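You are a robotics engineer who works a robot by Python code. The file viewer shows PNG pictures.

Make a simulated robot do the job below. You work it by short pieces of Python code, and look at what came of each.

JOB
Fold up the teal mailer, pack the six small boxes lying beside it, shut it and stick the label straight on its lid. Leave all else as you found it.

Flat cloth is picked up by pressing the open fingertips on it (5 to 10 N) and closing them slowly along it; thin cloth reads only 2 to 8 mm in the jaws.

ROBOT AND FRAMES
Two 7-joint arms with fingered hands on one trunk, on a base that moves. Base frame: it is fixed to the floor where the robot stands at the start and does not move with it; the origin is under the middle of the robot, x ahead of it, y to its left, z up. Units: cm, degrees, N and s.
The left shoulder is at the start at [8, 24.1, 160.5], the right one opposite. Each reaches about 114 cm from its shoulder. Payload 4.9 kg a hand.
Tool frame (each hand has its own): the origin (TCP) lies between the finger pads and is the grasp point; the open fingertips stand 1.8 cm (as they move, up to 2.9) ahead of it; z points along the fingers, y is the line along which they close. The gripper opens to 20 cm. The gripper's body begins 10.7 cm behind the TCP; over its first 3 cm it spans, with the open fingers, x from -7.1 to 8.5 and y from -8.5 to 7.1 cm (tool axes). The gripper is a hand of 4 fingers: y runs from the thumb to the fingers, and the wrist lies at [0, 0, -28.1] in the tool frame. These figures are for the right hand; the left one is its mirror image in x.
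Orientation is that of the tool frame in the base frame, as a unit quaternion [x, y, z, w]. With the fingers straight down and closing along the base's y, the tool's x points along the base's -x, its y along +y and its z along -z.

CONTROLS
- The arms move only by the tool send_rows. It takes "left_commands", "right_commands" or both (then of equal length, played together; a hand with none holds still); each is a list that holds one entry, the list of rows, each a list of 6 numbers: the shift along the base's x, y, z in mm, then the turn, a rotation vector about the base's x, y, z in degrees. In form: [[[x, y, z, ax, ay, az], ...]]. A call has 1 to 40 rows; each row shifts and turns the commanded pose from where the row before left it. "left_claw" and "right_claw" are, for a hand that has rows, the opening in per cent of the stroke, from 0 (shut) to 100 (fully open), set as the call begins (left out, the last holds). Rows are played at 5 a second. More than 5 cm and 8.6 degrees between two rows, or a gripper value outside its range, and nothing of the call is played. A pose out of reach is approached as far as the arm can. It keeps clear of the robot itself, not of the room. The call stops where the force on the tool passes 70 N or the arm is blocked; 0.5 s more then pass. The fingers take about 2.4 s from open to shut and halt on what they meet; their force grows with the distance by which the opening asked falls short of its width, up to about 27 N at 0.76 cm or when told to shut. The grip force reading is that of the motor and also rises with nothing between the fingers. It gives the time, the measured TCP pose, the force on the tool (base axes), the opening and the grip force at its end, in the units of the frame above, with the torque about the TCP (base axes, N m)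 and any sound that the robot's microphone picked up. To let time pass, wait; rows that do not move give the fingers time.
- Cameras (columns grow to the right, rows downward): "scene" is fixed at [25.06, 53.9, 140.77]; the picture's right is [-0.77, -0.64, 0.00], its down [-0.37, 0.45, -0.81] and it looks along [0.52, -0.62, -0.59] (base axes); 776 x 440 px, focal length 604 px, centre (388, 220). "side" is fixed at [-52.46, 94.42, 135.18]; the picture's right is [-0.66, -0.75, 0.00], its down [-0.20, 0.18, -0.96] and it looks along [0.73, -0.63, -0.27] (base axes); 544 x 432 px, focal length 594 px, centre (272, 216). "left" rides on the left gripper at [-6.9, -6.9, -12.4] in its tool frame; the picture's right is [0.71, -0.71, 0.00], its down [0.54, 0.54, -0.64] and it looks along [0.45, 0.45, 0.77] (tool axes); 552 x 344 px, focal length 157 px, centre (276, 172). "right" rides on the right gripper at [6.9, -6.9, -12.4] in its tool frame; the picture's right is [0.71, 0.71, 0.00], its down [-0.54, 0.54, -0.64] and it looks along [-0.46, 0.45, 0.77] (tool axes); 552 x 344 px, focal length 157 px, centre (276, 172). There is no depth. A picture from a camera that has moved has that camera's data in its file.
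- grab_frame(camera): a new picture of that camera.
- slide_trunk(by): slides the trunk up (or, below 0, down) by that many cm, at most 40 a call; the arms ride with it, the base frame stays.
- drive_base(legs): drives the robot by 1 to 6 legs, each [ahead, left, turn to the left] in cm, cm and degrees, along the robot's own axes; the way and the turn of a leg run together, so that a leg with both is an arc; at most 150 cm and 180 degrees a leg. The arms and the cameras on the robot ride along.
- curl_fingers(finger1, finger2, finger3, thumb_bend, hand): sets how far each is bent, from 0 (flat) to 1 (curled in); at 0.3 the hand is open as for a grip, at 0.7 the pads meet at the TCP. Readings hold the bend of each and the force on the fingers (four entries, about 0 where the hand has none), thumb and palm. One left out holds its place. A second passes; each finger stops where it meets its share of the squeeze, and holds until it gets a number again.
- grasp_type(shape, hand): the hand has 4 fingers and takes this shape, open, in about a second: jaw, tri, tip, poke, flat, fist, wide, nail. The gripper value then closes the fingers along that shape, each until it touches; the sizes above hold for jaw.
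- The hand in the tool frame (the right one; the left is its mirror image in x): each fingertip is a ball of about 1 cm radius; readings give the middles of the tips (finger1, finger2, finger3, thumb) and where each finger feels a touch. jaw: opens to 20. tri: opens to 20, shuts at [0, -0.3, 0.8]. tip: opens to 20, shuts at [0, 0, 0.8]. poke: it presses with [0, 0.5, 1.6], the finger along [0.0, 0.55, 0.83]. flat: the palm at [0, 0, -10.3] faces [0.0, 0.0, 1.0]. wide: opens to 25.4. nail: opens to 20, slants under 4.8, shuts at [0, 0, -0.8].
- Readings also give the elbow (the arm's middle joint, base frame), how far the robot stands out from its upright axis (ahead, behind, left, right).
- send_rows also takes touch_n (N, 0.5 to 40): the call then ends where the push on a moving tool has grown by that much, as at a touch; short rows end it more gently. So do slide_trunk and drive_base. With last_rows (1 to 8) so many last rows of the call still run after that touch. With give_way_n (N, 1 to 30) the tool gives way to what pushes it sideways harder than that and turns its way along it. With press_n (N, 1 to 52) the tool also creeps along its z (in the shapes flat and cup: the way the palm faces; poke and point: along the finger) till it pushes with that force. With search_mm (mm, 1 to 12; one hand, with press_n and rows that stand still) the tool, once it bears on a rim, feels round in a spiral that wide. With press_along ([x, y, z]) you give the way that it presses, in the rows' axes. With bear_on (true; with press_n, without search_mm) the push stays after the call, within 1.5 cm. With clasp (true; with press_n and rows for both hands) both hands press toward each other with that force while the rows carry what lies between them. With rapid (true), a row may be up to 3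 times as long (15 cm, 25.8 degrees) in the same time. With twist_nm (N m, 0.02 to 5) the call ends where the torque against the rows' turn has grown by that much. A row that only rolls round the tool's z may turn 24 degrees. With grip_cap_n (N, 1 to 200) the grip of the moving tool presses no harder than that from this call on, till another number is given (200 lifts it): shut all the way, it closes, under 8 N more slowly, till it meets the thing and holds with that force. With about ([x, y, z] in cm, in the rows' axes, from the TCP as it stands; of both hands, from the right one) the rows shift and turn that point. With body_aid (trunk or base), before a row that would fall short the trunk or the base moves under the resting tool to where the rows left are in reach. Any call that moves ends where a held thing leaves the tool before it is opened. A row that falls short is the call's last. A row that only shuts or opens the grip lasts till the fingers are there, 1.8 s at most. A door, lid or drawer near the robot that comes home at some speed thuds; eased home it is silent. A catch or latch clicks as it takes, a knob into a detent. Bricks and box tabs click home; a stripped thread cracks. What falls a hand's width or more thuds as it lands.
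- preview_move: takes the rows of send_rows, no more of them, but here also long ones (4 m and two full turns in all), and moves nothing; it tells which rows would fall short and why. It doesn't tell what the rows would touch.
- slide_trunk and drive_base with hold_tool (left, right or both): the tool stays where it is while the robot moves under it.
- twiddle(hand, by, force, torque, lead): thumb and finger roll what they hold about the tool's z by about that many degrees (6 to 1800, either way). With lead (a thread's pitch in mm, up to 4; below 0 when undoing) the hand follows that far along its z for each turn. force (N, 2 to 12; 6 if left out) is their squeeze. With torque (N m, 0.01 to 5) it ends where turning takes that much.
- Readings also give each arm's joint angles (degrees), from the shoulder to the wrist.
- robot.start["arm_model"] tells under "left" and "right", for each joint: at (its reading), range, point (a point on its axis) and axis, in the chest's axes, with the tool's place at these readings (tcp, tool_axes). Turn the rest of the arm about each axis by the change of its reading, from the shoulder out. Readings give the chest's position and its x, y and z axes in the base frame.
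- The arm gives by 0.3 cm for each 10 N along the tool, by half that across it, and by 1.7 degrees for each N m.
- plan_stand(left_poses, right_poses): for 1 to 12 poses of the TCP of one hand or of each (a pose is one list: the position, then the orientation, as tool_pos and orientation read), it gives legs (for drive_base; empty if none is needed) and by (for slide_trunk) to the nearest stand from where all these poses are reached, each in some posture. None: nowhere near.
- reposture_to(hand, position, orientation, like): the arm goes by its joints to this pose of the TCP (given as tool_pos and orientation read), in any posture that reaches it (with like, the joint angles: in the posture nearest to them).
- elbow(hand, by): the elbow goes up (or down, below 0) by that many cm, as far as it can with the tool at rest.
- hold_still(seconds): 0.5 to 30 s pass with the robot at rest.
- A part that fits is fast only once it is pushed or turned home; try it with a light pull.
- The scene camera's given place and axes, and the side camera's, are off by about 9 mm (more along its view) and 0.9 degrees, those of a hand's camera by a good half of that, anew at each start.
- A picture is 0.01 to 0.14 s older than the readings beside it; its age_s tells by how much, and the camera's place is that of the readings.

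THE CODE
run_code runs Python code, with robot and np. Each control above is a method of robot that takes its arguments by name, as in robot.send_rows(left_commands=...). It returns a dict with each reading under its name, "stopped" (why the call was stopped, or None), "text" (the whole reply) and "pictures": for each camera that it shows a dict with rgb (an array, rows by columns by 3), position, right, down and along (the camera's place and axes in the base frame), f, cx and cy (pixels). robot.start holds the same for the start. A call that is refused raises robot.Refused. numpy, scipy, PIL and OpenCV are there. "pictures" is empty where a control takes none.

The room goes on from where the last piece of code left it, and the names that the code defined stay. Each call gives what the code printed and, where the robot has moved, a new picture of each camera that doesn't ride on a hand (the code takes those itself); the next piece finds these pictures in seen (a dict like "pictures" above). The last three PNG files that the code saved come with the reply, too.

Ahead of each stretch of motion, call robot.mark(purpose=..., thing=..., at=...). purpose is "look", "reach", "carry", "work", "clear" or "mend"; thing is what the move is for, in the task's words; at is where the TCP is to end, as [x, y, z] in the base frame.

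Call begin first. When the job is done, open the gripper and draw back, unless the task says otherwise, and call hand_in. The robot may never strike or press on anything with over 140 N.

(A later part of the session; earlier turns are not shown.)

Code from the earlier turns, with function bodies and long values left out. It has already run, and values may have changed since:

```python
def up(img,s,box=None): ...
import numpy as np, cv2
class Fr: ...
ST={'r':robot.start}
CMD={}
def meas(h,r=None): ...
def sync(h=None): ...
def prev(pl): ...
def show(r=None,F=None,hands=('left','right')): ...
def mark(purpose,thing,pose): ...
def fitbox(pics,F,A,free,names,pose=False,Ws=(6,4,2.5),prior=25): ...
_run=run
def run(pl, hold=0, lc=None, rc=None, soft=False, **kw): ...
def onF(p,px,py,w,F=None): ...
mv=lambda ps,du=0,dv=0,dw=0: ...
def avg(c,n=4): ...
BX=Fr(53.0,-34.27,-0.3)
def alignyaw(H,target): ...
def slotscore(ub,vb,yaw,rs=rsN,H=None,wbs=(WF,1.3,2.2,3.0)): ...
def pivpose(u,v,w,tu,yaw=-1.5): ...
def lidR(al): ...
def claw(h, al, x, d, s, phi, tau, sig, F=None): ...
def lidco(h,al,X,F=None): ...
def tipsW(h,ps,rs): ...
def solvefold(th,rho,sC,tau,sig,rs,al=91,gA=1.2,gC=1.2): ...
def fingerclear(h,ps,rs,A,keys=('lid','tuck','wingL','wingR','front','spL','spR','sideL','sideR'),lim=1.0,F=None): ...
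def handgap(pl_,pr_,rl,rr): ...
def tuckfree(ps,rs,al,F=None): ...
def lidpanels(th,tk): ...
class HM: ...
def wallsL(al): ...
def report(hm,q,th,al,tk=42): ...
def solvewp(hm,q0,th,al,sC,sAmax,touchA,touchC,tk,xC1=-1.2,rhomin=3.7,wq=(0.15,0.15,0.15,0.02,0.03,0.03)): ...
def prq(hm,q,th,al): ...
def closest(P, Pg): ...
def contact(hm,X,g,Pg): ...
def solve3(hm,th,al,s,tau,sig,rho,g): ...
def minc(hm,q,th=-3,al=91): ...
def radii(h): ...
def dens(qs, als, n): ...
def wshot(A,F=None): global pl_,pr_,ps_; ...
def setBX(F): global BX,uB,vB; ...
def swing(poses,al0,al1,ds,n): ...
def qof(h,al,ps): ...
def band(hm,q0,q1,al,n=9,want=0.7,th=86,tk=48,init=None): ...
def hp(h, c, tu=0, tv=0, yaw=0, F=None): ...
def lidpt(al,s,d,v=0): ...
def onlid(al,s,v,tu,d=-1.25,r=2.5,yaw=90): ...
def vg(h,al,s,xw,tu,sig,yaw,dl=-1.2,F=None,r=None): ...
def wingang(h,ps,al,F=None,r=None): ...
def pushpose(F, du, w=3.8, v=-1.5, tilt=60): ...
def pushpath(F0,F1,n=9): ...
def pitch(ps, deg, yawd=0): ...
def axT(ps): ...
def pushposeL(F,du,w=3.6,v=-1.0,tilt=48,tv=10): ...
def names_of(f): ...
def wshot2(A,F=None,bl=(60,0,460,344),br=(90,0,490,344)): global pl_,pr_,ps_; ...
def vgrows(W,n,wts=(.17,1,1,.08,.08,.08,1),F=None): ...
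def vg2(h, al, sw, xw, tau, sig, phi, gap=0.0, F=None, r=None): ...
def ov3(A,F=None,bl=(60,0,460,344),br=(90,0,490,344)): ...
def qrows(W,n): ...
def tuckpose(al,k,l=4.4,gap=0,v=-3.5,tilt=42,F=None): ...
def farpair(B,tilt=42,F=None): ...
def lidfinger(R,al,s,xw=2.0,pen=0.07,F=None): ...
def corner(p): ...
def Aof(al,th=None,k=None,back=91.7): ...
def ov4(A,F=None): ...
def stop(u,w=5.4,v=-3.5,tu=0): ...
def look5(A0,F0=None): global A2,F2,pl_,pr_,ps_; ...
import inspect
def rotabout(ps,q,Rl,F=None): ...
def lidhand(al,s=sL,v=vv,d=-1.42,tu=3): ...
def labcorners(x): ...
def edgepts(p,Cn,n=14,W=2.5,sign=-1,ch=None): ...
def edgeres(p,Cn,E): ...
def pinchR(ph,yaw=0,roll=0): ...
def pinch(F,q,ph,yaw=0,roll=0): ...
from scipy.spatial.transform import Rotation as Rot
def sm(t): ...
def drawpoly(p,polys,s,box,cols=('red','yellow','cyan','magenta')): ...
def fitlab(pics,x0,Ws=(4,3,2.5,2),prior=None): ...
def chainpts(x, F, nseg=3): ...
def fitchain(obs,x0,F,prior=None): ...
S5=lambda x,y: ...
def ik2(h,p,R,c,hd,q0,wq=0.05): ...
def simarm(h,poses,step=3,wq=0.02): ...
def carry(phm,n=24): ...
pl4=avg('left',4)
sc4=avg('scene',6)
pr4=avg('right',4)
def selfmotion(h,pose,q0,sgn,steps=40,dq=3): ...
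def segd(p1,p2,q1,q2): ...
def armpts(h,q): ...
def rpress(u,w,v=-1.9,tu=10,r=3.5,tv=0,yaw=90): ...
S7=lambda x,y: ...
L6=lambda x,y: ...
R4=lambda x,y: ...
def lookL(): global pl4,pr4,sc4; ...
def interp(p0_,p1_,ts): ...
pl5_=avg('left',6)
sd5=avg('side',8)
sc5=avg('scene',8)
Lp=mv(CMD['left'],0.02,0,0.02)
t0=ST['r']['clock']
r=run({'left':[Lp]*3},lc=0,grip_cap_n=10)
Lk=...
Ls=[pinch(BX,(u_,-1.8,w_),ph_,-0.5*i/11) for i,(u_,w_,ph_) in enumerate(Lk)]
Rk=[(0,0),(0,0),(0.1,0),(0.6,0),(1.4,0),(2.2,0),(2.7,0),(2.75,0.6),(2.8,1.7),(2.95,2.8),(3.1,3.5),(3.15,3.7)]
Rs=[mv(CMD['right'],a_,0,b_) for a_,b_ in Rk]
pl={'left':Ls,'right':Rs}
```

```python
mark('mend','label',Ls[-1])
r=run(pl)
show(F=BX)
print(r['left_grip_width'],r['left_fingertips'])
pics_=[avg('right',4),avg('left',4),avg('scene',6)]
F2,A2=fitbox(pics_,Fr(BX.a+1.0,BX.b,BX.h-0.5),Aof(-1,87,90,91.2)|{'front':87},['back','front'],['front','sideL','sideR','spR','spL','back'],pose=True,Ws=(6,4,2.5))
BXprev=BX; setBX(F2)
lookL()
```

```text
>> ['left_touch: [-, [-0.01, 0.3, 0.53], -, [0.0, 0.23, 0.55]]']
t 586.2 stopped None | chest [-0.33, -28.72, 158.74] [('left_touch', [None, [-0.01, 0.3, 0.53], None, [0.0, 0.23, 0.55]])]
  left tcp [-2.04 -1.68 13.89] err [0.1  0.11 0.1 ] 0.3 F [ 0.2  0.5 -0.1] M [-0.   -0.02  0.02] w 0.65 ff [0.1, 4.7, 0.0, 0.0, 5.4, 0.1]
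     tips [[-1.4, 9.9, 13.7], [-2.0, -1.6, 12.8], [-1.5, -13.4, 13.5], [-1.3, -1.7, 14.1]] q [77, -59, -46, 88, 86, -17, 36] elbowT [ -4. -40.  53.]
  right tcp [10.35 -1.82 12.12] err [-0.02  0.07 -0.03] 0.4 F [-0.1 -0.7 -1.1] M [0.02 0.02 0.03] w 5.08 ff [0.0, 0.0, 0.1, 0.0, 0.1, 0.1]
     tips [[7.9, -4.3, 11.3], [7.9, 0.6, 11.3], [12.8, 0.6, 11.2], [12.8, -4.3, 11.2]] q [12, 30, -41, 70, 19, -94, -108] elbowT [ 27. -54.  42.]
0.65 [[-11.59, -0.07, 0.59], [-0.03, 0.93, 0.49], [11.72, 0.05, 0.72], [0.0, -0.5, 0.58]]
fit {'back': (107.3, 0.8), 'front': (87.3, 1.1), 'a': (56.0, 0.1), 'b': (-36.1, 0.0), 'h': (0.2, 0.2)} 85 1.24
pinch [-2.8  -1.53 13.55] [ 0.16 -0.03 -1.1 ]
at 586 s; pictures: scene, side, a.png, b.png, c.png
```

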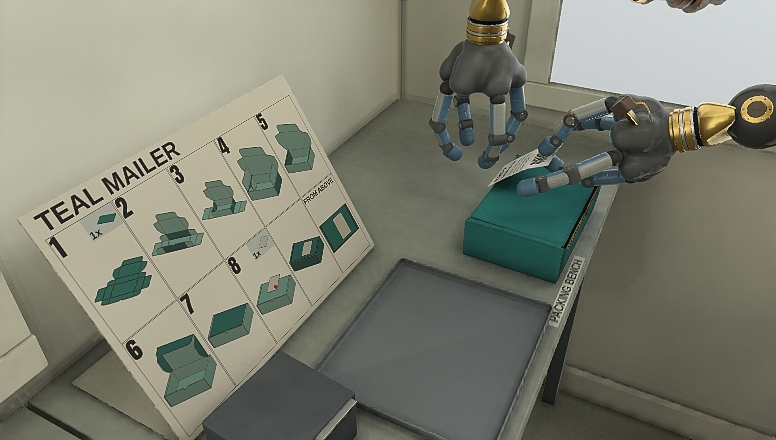

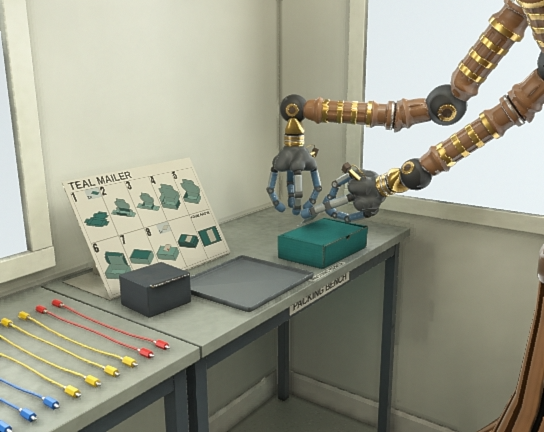

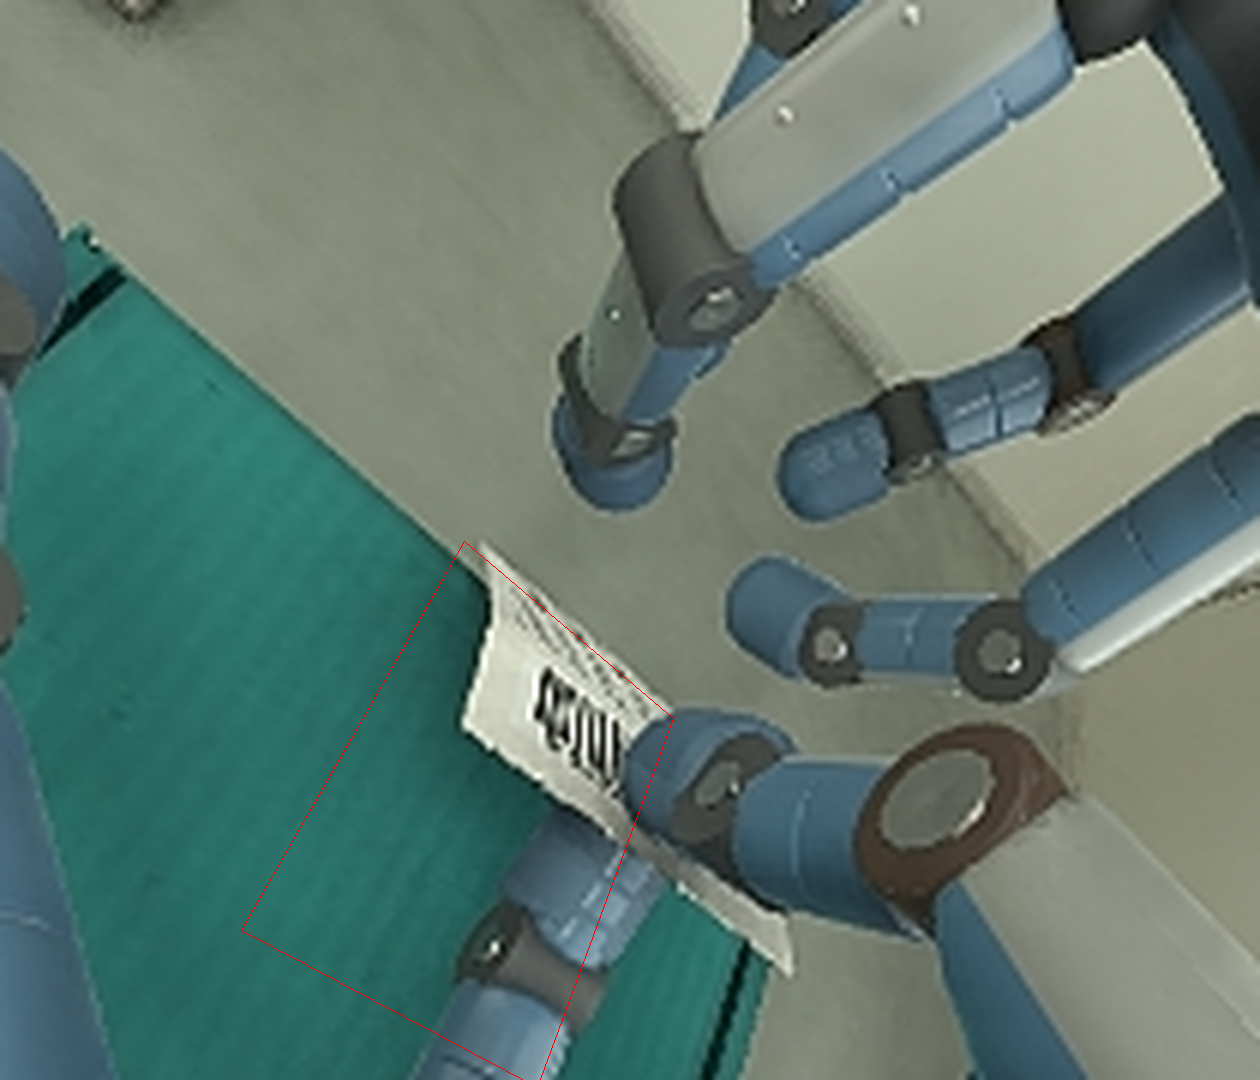

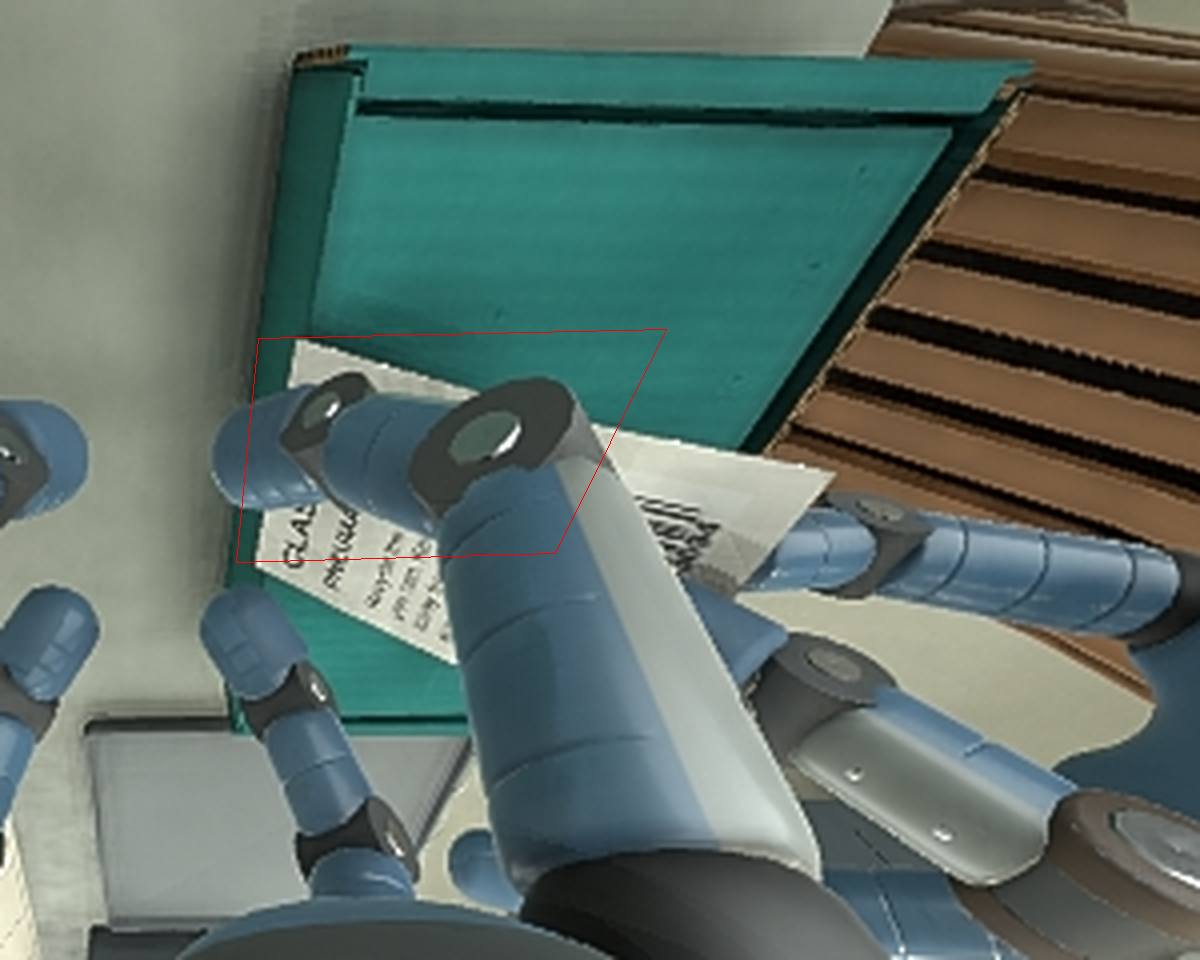

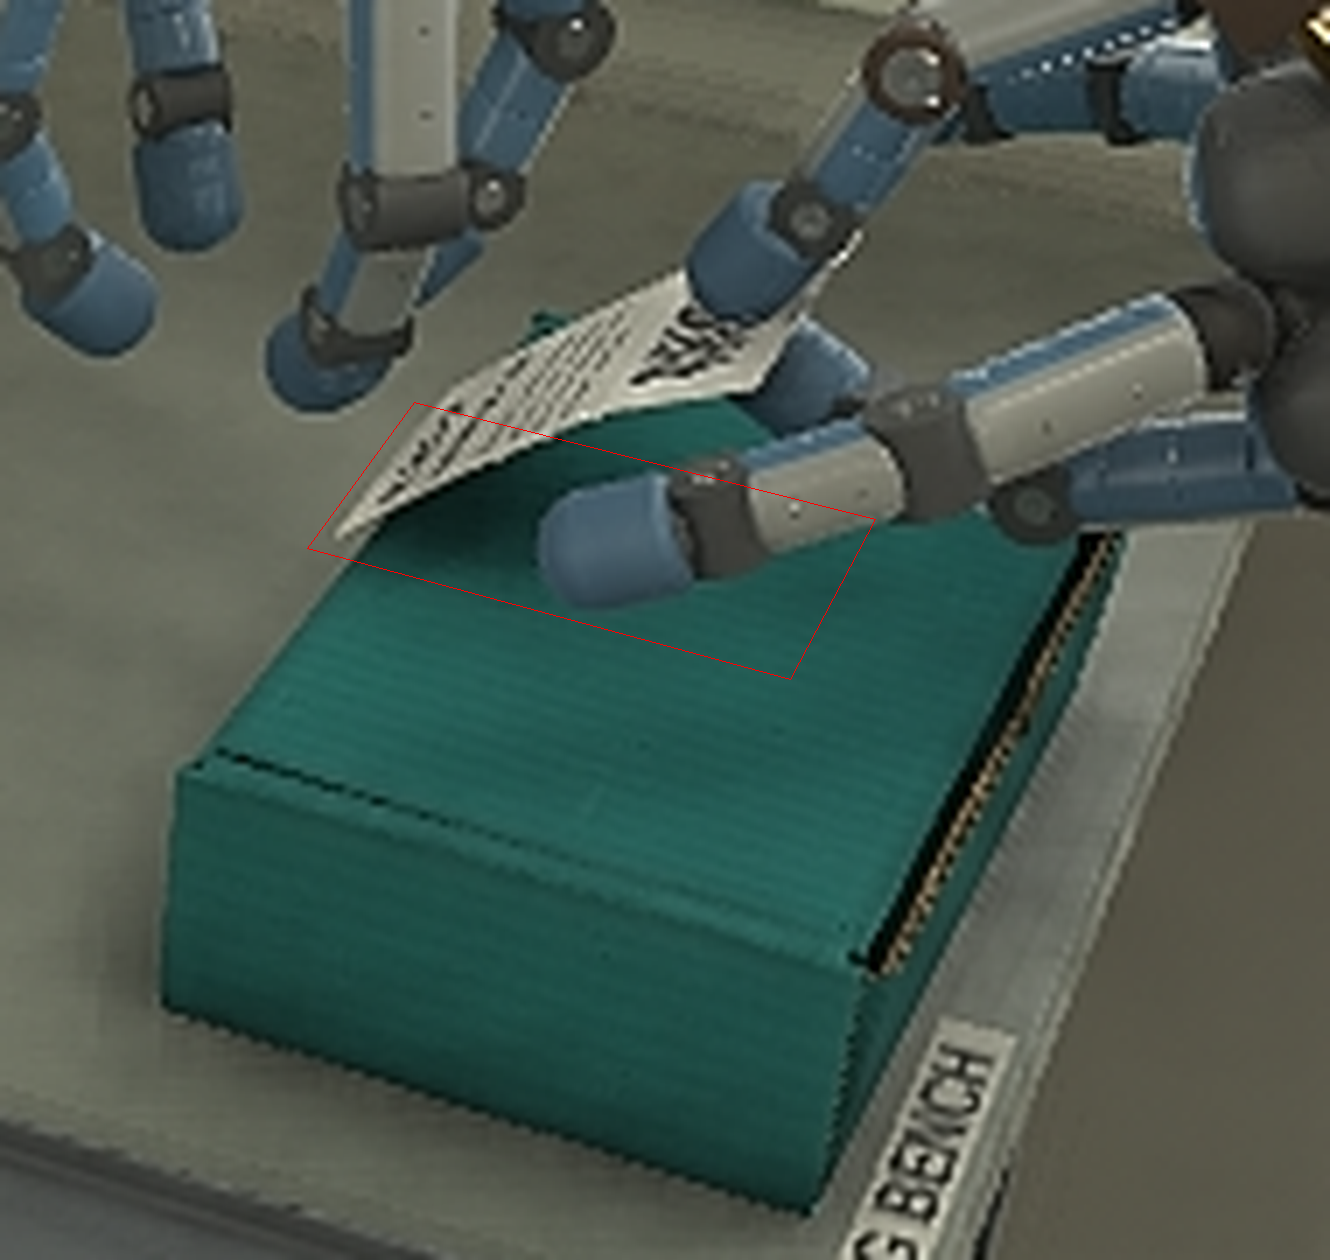

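```python
A0s=Aof(-1,87,90,91.2)|{'front':87}
F2,A2=fitbox(pics_,Fr(53.1,-36.0,-1.2),A0s,[],['front','sideL','sideR','spR','spL','back'],pose=True,Ws=(4,3,2))
F3,A3=fitbox(pics_[2:],Fr(53.1,-35.7,-1.2),A0s,[],['front','sideL','sideR','spR','spL','back'],pose=True,Ws=(4,3,2))
setBX(F2)
print('left cam: lid BL',onF(pl4,*L6(130,278),6.72,BX),'hinge',onF(pl4,*L6(480,578),6.72,BX),'lid right edge',onF(pl4,*L6(742,942),6.62,BX),onF(pl4,*L6(700,1075),6.52,BX))
print('right cam: lid BR',onF(pr4,*R4(356,114),6.72,BX),'FR',onF(pr4,*R4(951,130),6.45,BX),'front',onF(pr4,*R4(742,447),6.45,BX),'hinge',onF(pr4,*R4(310,330),6.72,BX),onF(pr4,*R4(240,715),6.72,BX))
print('scene: lid BL',onF(sc4,*S7(216,750),6.72,BX),'FL',onF(sc4,*S7(868,958),6.45,BX),'front',onF(sc4,*S7(1082,535),6.45,BX))
obs=[(sc4,'L',3,S7(333,543),0.6),(sc4,'R',3,S7(447,393),0.6),(sc4,'L',0,S7(757,388),0.6),(sc4,'R',0,S7(862,228),0.4),
     (pl4,'L',0,L6(462,723),1),(pl4,'R',0,L6(793,978),1),(pl4,'L',3,L6(482,540),1),(pr4,'R',3,R4(297,338),1),(pr4,'L',3,R4(256,568),1),(pr4,'R',0,R4(836,474),1)]
xc=fitchain(obs,[-1.2,-1.6,14,0,0,22,39,43],BX,prior=lambda x:[(x[7]-x[6]-3.5)*1.0])
Lf,Rg=chainpts(xc,BX); p_,R_=meas('left'); print((((Lf+Rg)/2-p_)@R_).round(2)); print(BX.inv(Lf).round(2),BX.inv(Rg).round(2))
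print('pinch',BX.inv(p_+0.8*R_[:,2]),Rot.from_matrix(BX.R.T@R_@pinchR(25).T).as_rotvec(degrees=True))
```

```text
fit {'a': (53.3, 0.0), 'b': (-36.1, 0.0), 'h': (-1.5, 0.2)} 102 1.01
fit {'a': (53.3, 0.1), 'b': (-35.6, 0.1), 'h': (-0.9, 0.4)} 37 0.34
left cam: lid BL [ 7.61016772 10.73917172  6.72      ] hinge [7.66707583 1.40116113 6.72      ] lid right edge [  3.74867223 -10.37126717   6.62      ] [ -0.44182137 -10.36096237   6.52      ]
right cam: lid BR [  6.95690041 -10.34772301   6.72      ] FR [ -7.2104137  -10.26640954   6.45      ] front [-7.34092271 -2.26083202  6.45      ] hinge [ 7.13084691 -5.69002129  6.72      ] [ 7.20424769 10.40917873  6.72      ]
scene: lid BL [ 6.93548419 10.90034593  6.72      ] FL [-7.51186426 11.06345752  6.45      ] front [-7.37998085 -7.46441463  6.45      ]
[-1.22 -1.6  14.15 -0.95 -0.66 22.15 42.88 46.38] [-0.  -1.4  0.5 -1.  -0.8 -1.7 -0.5 -0.5 -0.5 -0.2 -0.4  0.4 -1.   1.4
 -0.4  0.4 -0.6  0.1  0.1 -0.3  0. ]
[[ 0.07 -0.03 -0.55]
 [ 0.19 -0.22  3.26]
 [ 0.3   0.95  6.88]
 [ 0.4   2.34 10.43]]
[[-1.16  2.21 14.11]
 [ 2.37  2.13 12.67]
 [ 5.16  2.06 10.08]
 [ 7.79  1.98  7.32]] [[-1.29 -5.41 14.19]
 [ 2.24 -5.48 12.76]
 [ 5.03 -5.56 10.17]
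 [ 7.66 -5.64  7.41]]
pinch [-0.01815557 -1.51396065 13.5522426 ] [ 0.16042644 -0.02577747  0.54505012]
at 586 s; pictures: none, as the robot has not moved
```

```python
v0=-1.80; yw=1.2
sync('left'); sync('right')
Lk=[(-0.35,-1.56,13.55,25,0.6),(-1.0,-1.65,13.5,25,0.8),(-1.65,-1.74,13.35,25,1.0),(-2.08,v0,13.0,25,yw),(-2.35,v0,12.5,25.4,yw),(-2.65,v0,12.0,26.5,yw),(-2.98,v0,11.5,28,yw),(-3.24,v0,11.12,29.8,yw),(-3.4,v0,10.83,31.3,yw),(-3.45,v0,10.7,32,yw)]
Ls=[pinch(BX,(u_,v_,w_),ph_,y_) for u_,v_,w_,ph_,y_ in Lk]
Rh=rpress(4.3,9.7,-1.89,tu=0)
Rs=interp(CMD['right'],Rh,[sm(t) for t in np.linspace(0,1,11)[1:]])
Rs=[mv(p,0,0,0.5*np.sin(np.pi*(i+1)/10)) for i,p in enumerate(Rs)]
for a_,b_ in zip(Ls,Rs): print(BX.inv(a_[0]).round(1),(BX.inv(b_[0])-[2.47,0,0.8]).round(1))
Lw=[pinch(BX,(u_,v0,w_),ph_,yw) for u_,w_,ph_ in ((-3.0,10.7,32),(-3.6,10.7,33),(-4.4,10.7,35),(-5.3,10.7,37),(-6.2,10.7,39),(-7.1,10.7,41),(-7.9,10.9,42))]
prev({'left':Ls+Lw,'right':Rs+[rpress(4.3,7.6,-1.89,tu=0)]*len(Lw)})
```

```text
[-1.1 -1.6 13.9] [ 9.  -1.5 11.4]
[-1.7 -1.7 13.8] [ 8.7 -1.5 11.4]
[-2.4 -1.8 13.7] [ 8.1 -1.6 11.4]
[-2.8 -1.8 13.3] [ 7.5 -1.6 11.2]
[-3.1 -1.8 12.8] [ 6.7 -1.7 11. ]
[-3.4 -1.8 12.4] [ 6.  -1.8 10.7]
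[-3.7 -1.8 11.9] [ 5.4 -1.8 10.5]
[-3.9 -1.8 11.5] [ 4.8 -1.8 10.2]
[-4.1 -1.8 11.2] [ 4.4 -1.9  9.9]
[-4.1 -1.8 11.1] [ 4.3 -1.9  9.7]
preview 17 rows: left hand would fall short: row 16, 17 (row 16: the arm would meet the robot's body; short by 0.9 cm and 2.0 degrees; another posture of the arm reaches the last pose; with body_aid the robot looks for a place from which the rows are in reach)
left fingertips at the last pose, as now bent (base frame): [[49.8, -16.2, 91.0], [51.3, -27.7, 90.4], [54.4, -39.0, 91.1], [52.4, -27.5, 91.4]]
right fingertips at the last pose, as now bent (base frame): [[64.5, -27.7, 87.6], [63.6, -22.8, 87.6], [68.5, -21.9, 87.6], [69.4, -26.8, 87.6]]
at 586 s; pictures: scene, side
```

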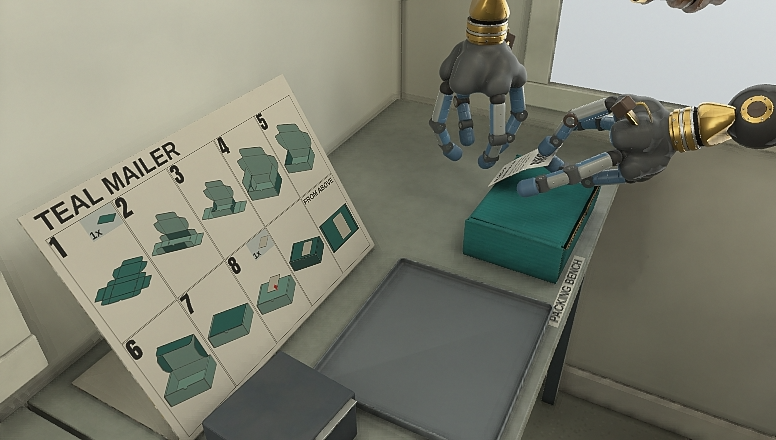

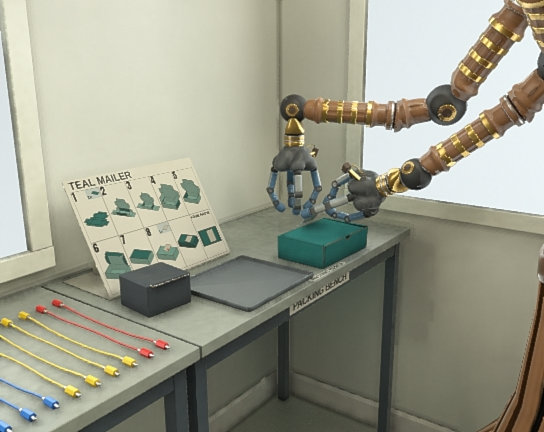

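```python
mark('carry','label',mv(CMD['left'],-2.8,0,0))
r=robot.drive_base(legs=[[-2.8,0,0]]); ST['r']=r
print(r['stopped'],r['robot x, y, heading'])
sync('left'); sync('right')
show(F=BX)
lookL()
```

```text
None [-3.63, -28.94, 12.1]
t 588.3 stopped None | chest [-3.39, -29.36, 158.69] [('left_touch', [None, [-0.05, 0.31, 0.54], None, [0.03, 0.15, 0.42]])]
  left tcp [-3.6  -1.73 14.12] err [0. 0. 0.] 0.0 F [ 0.3  0.  -0.9] M [0.   0.   0.02] w 0.65 ff [0.0, 4.7, 0.0, 0.0, 5.4, 0.0]
     tips [[-3.1, 9.9, 14.0], [-3.5, -1.7, 13.1], [-2.9, -13.4, 13.7], [-2.9, -1.7, 14.3]] q [79, -61, -44, 88, 83, -20, 36] elbowT [ -6. -41.  54.]
  right tcp [ 8.54 -1.41 12.31] err [0. 0. 0.] 0.0 F [ 0.  -0.3 -0.1] M [ 0.02 -0.02  0.  ] w 5.08 ff [0.0, 0.0, 0.0, 0.0, 0.1, 0.0]
     tips [[6.1, -3.9, 11.5], [6.1, 1.0, 11.5], [11.0, 1.1, 11.4], [11.0, -3.8, 11.4]] q [12, 30, -41, 70, 19, -94, -108] elbowT [ 24. -55.  42.]
pinch [-2.87 -1.73 13.78] [ 0.13 -0.13  0.44]
at 588 s; pictures: scene, side, a.png, b.png, c.png
```

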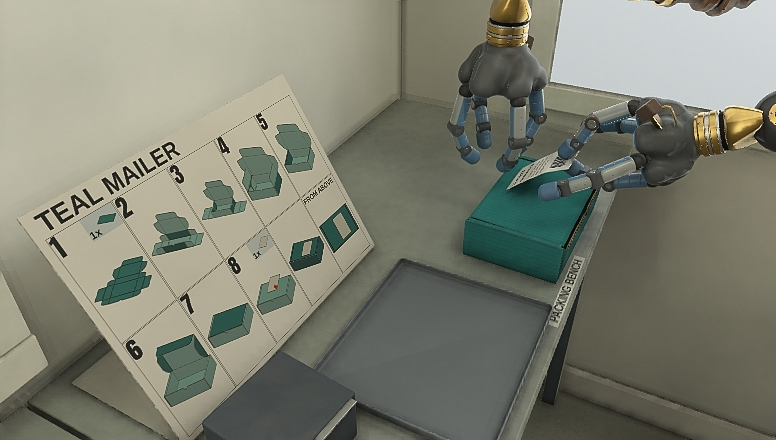

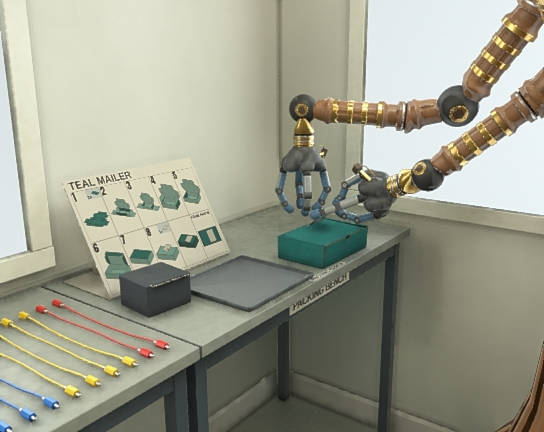

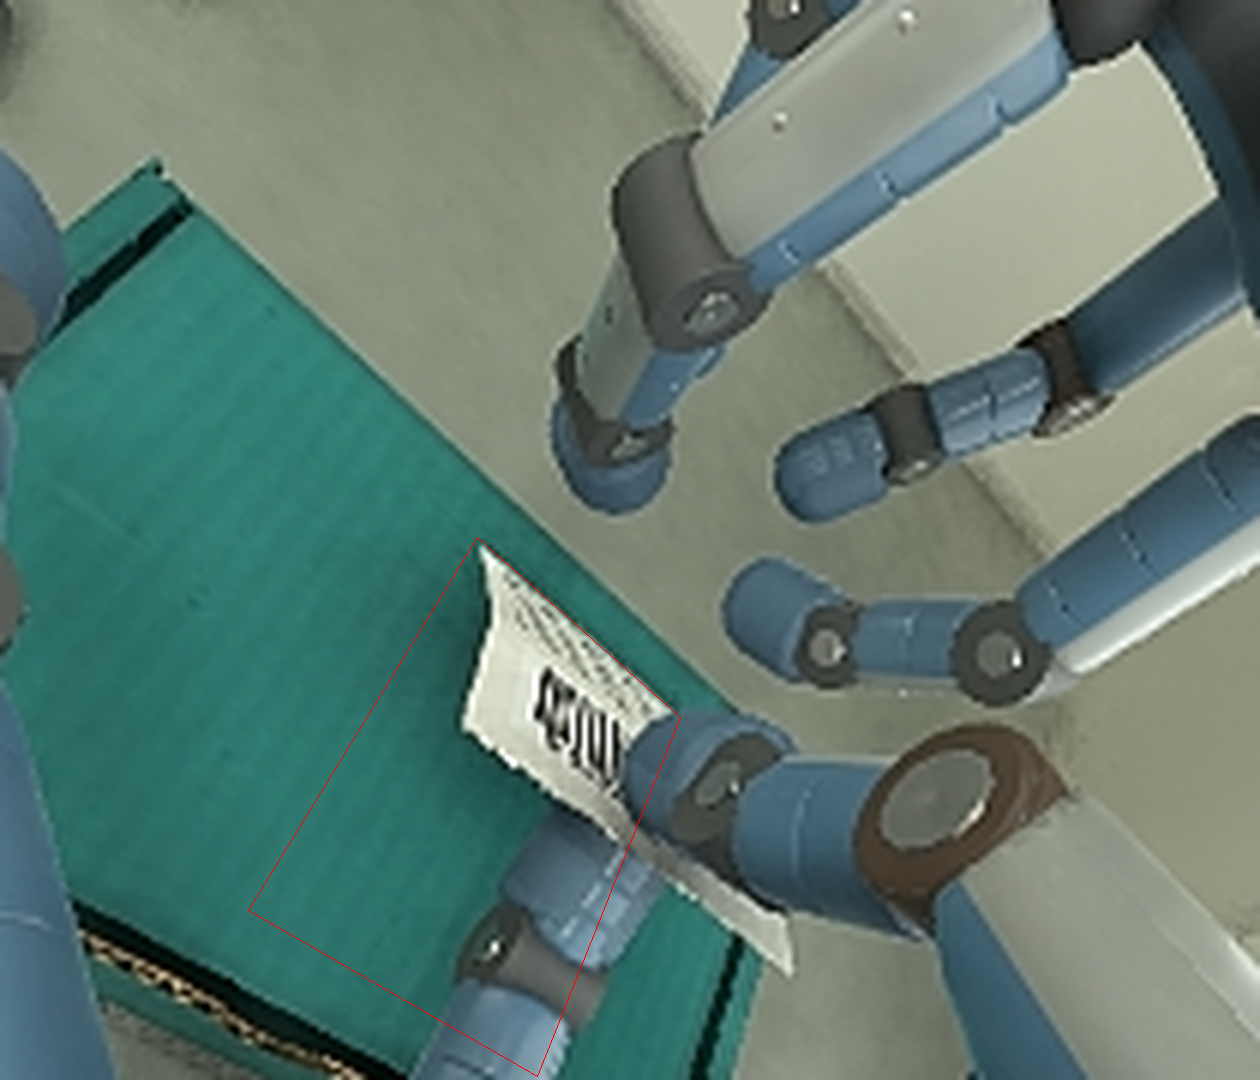

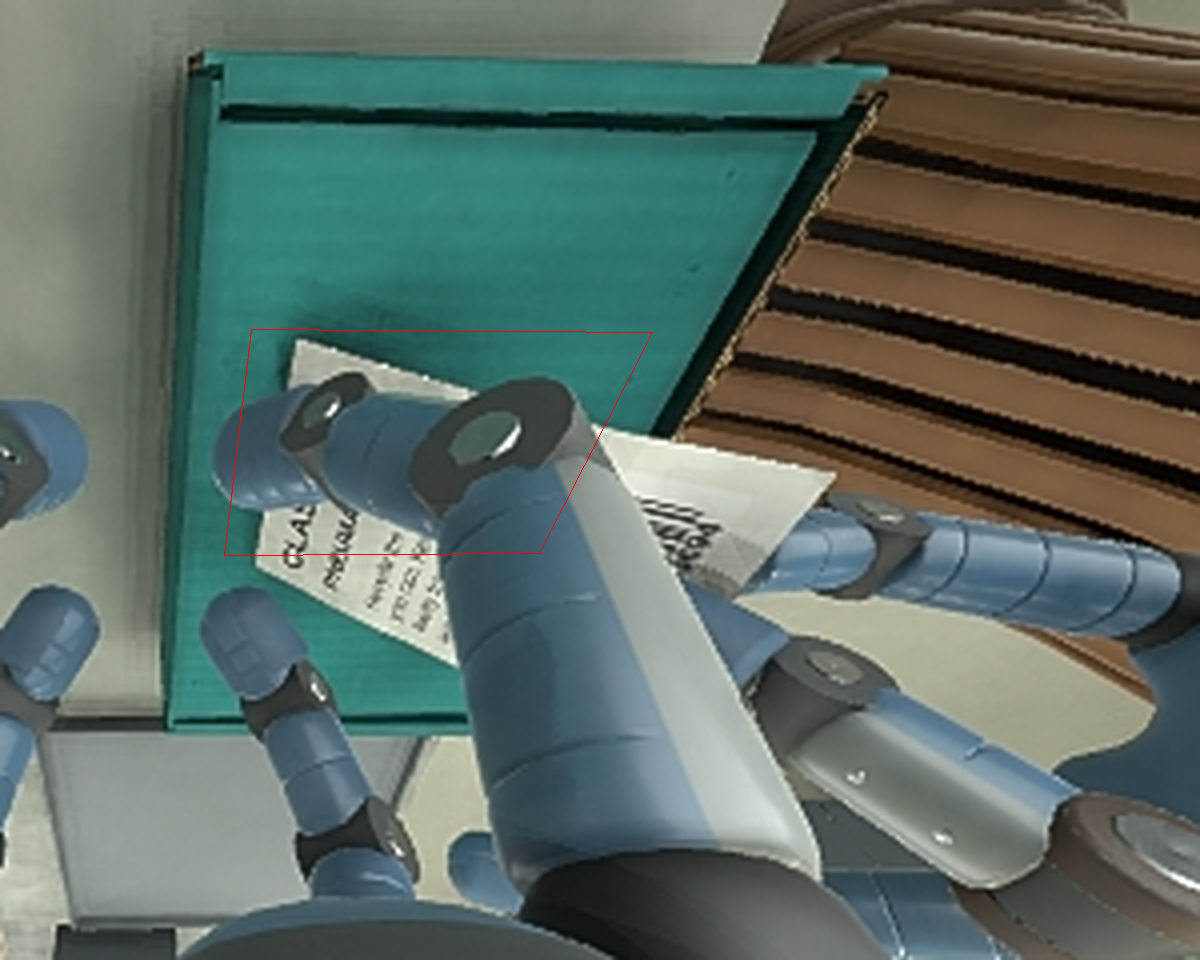

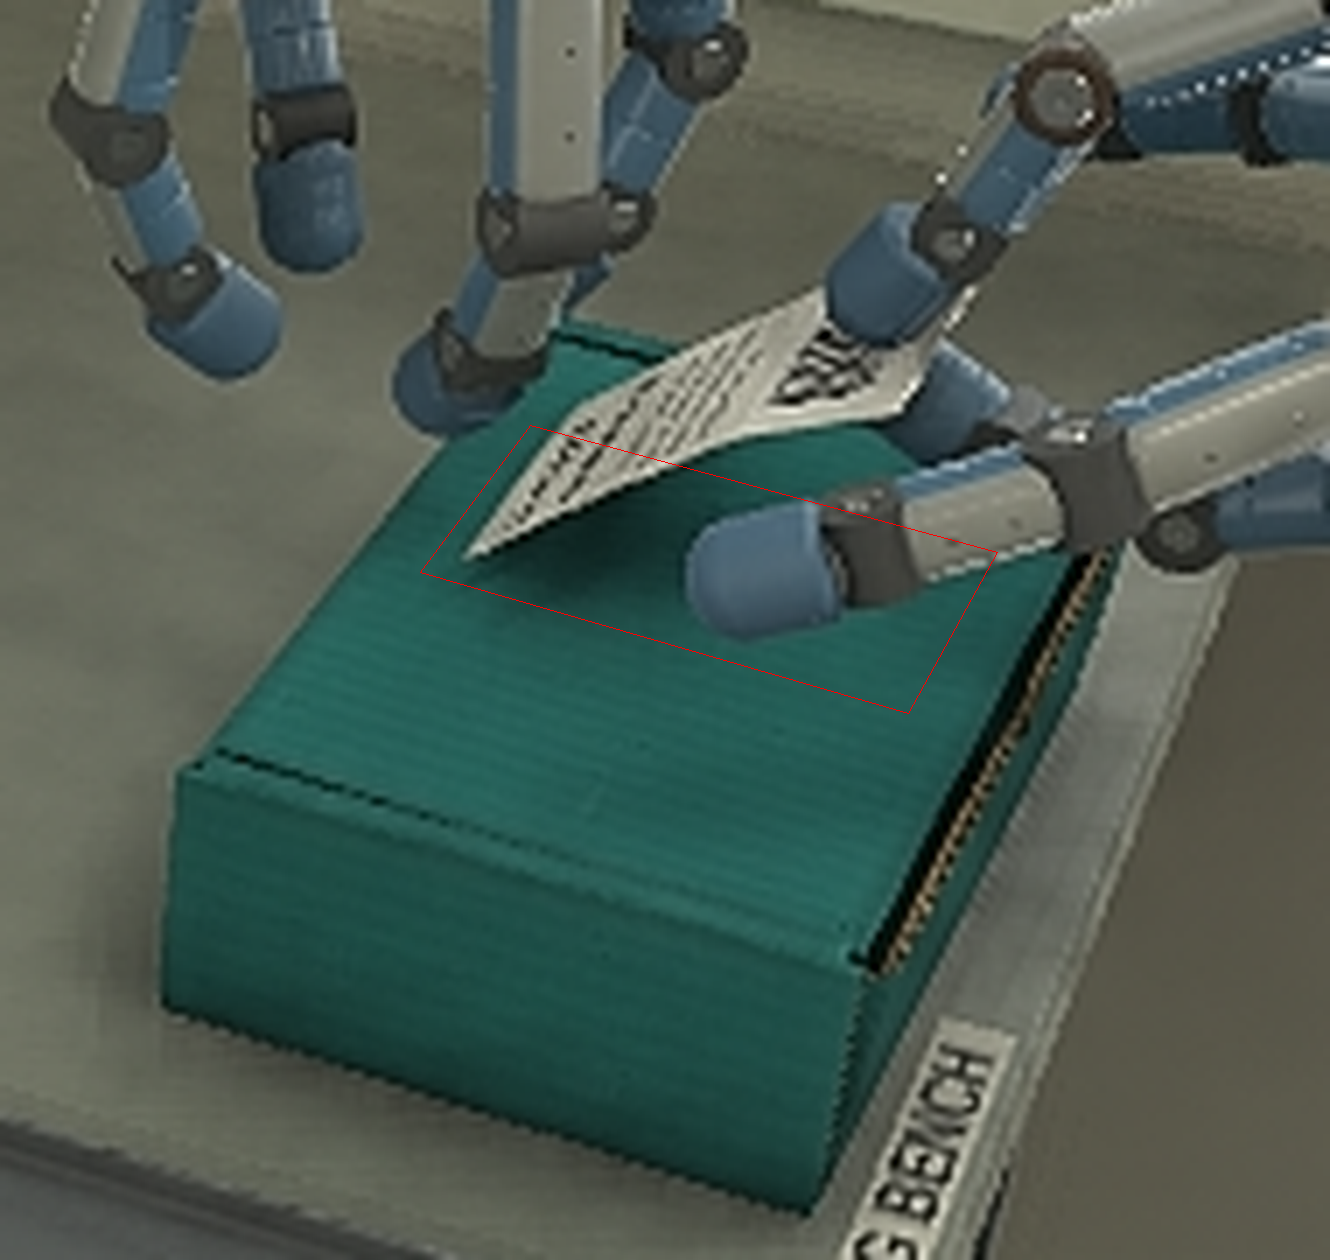

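```python
Lk=[(-2.65,-1.75,13.6,25,0.7),(-2.3,-1.78,13.25,25,1.0),(-2.2,v0,12.85,25,yw),(-2.4,v0,12.4,25.5,yw),(-2.68,v0,11.95,26.6,yw),(-2.98,v0,11.5,28,yw),(-3.24,v0,11.12,29.8,yw),(-3.4,v0,10.83,31.3,yw),(-3.45,v0,10.7,32,yw)]
Ls=[pinch(BX,(u_,v_,w_),ph_,y_) for u_,v_,w_,ph_,y_ in Lk]
Rs=interp(CMD['right'],Rh,[sm(t)**1.5 for t in np.linspace(0,1,10)[1:]])
pv=robot.preview_move
prev({'left':Ls+Lw,'right':Rs+[rpress(4.3,7.6,-1.89,tu=0)]*len(Lw)})
mark('carry','label',Ls[-1])
r=run({'left':Ls,'right':Rs})
show(F=BX)
lookL()
```

```text
preview 16 rows: every row is in reach
left fingertips at the last pose, as now bent (base frame): [[49.6, -16.1, 90.9], [51.3, -27.6, 90.2], [54.4, -38.9, 90.9], [52.3, -27.4, 91.3]]
right fingertips at the last pose, as now bent (base frame): [[64.7, -27.8, 87.4], [63.8, -23.0, 87.4], [68.7, -22.1, 87.4], [69.6, -26.9, 87.5]]
  >> ['left_touch: [-, [-0.05, 0.29, 0.56], -, [0.07, 0.31, 0.46]]']
t 590.5 stopped None | chest [-3.18, -29.38, 158.71] [('left_touch', [None, [-0.05, 0.29, 0.56], None, [0.07, 0.31, 0.46]])]
  left tcp [-4.03 -1.74 11.01] err [ 0.1   0.08 -0.11] 0.2 F [-0.6  0.7 -0.2] M [-0.01 -0.01 -0.05] w 0.59 ff [0.0, 5.3, 0.1, 0.0, 6.1, 0.0]
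     tips [[-3.7, 9.9, 10.7], [-4.2, -1.7, 9.8], [-3.2, -13.3, 10.7], [-3.3, -1.7, 11.1]] q [80, -60, -46, 87, 68, -13, 52] elbowT [ -5. -41.  54.]
  right tcp [ 6.88 -1.93 10.44] err [ 0.11 -0.04 -0.06] 0.4 F [ 0.4  0.7 -0.9] M [0.01 0.01 0.04] w 5.08 ff [0.1, 0.0, 0.1, 0.0, 0.0, 0.0]
     tips [[4.4, -4.4, 9.6], [4.4, 0.5, 9.7], [9.3, 0.5, 9.5], [9.4, -4.4, 9.6]] q [14, 28, -42, 72, 18, -93, -108] elbowT [ 22. -55.  41.]
pinch [-3.35 -1.72 10.59] [-0.18  6.88  1.21]
at 590 s; pictures: scene, side, a.png, b.png, c.png
```

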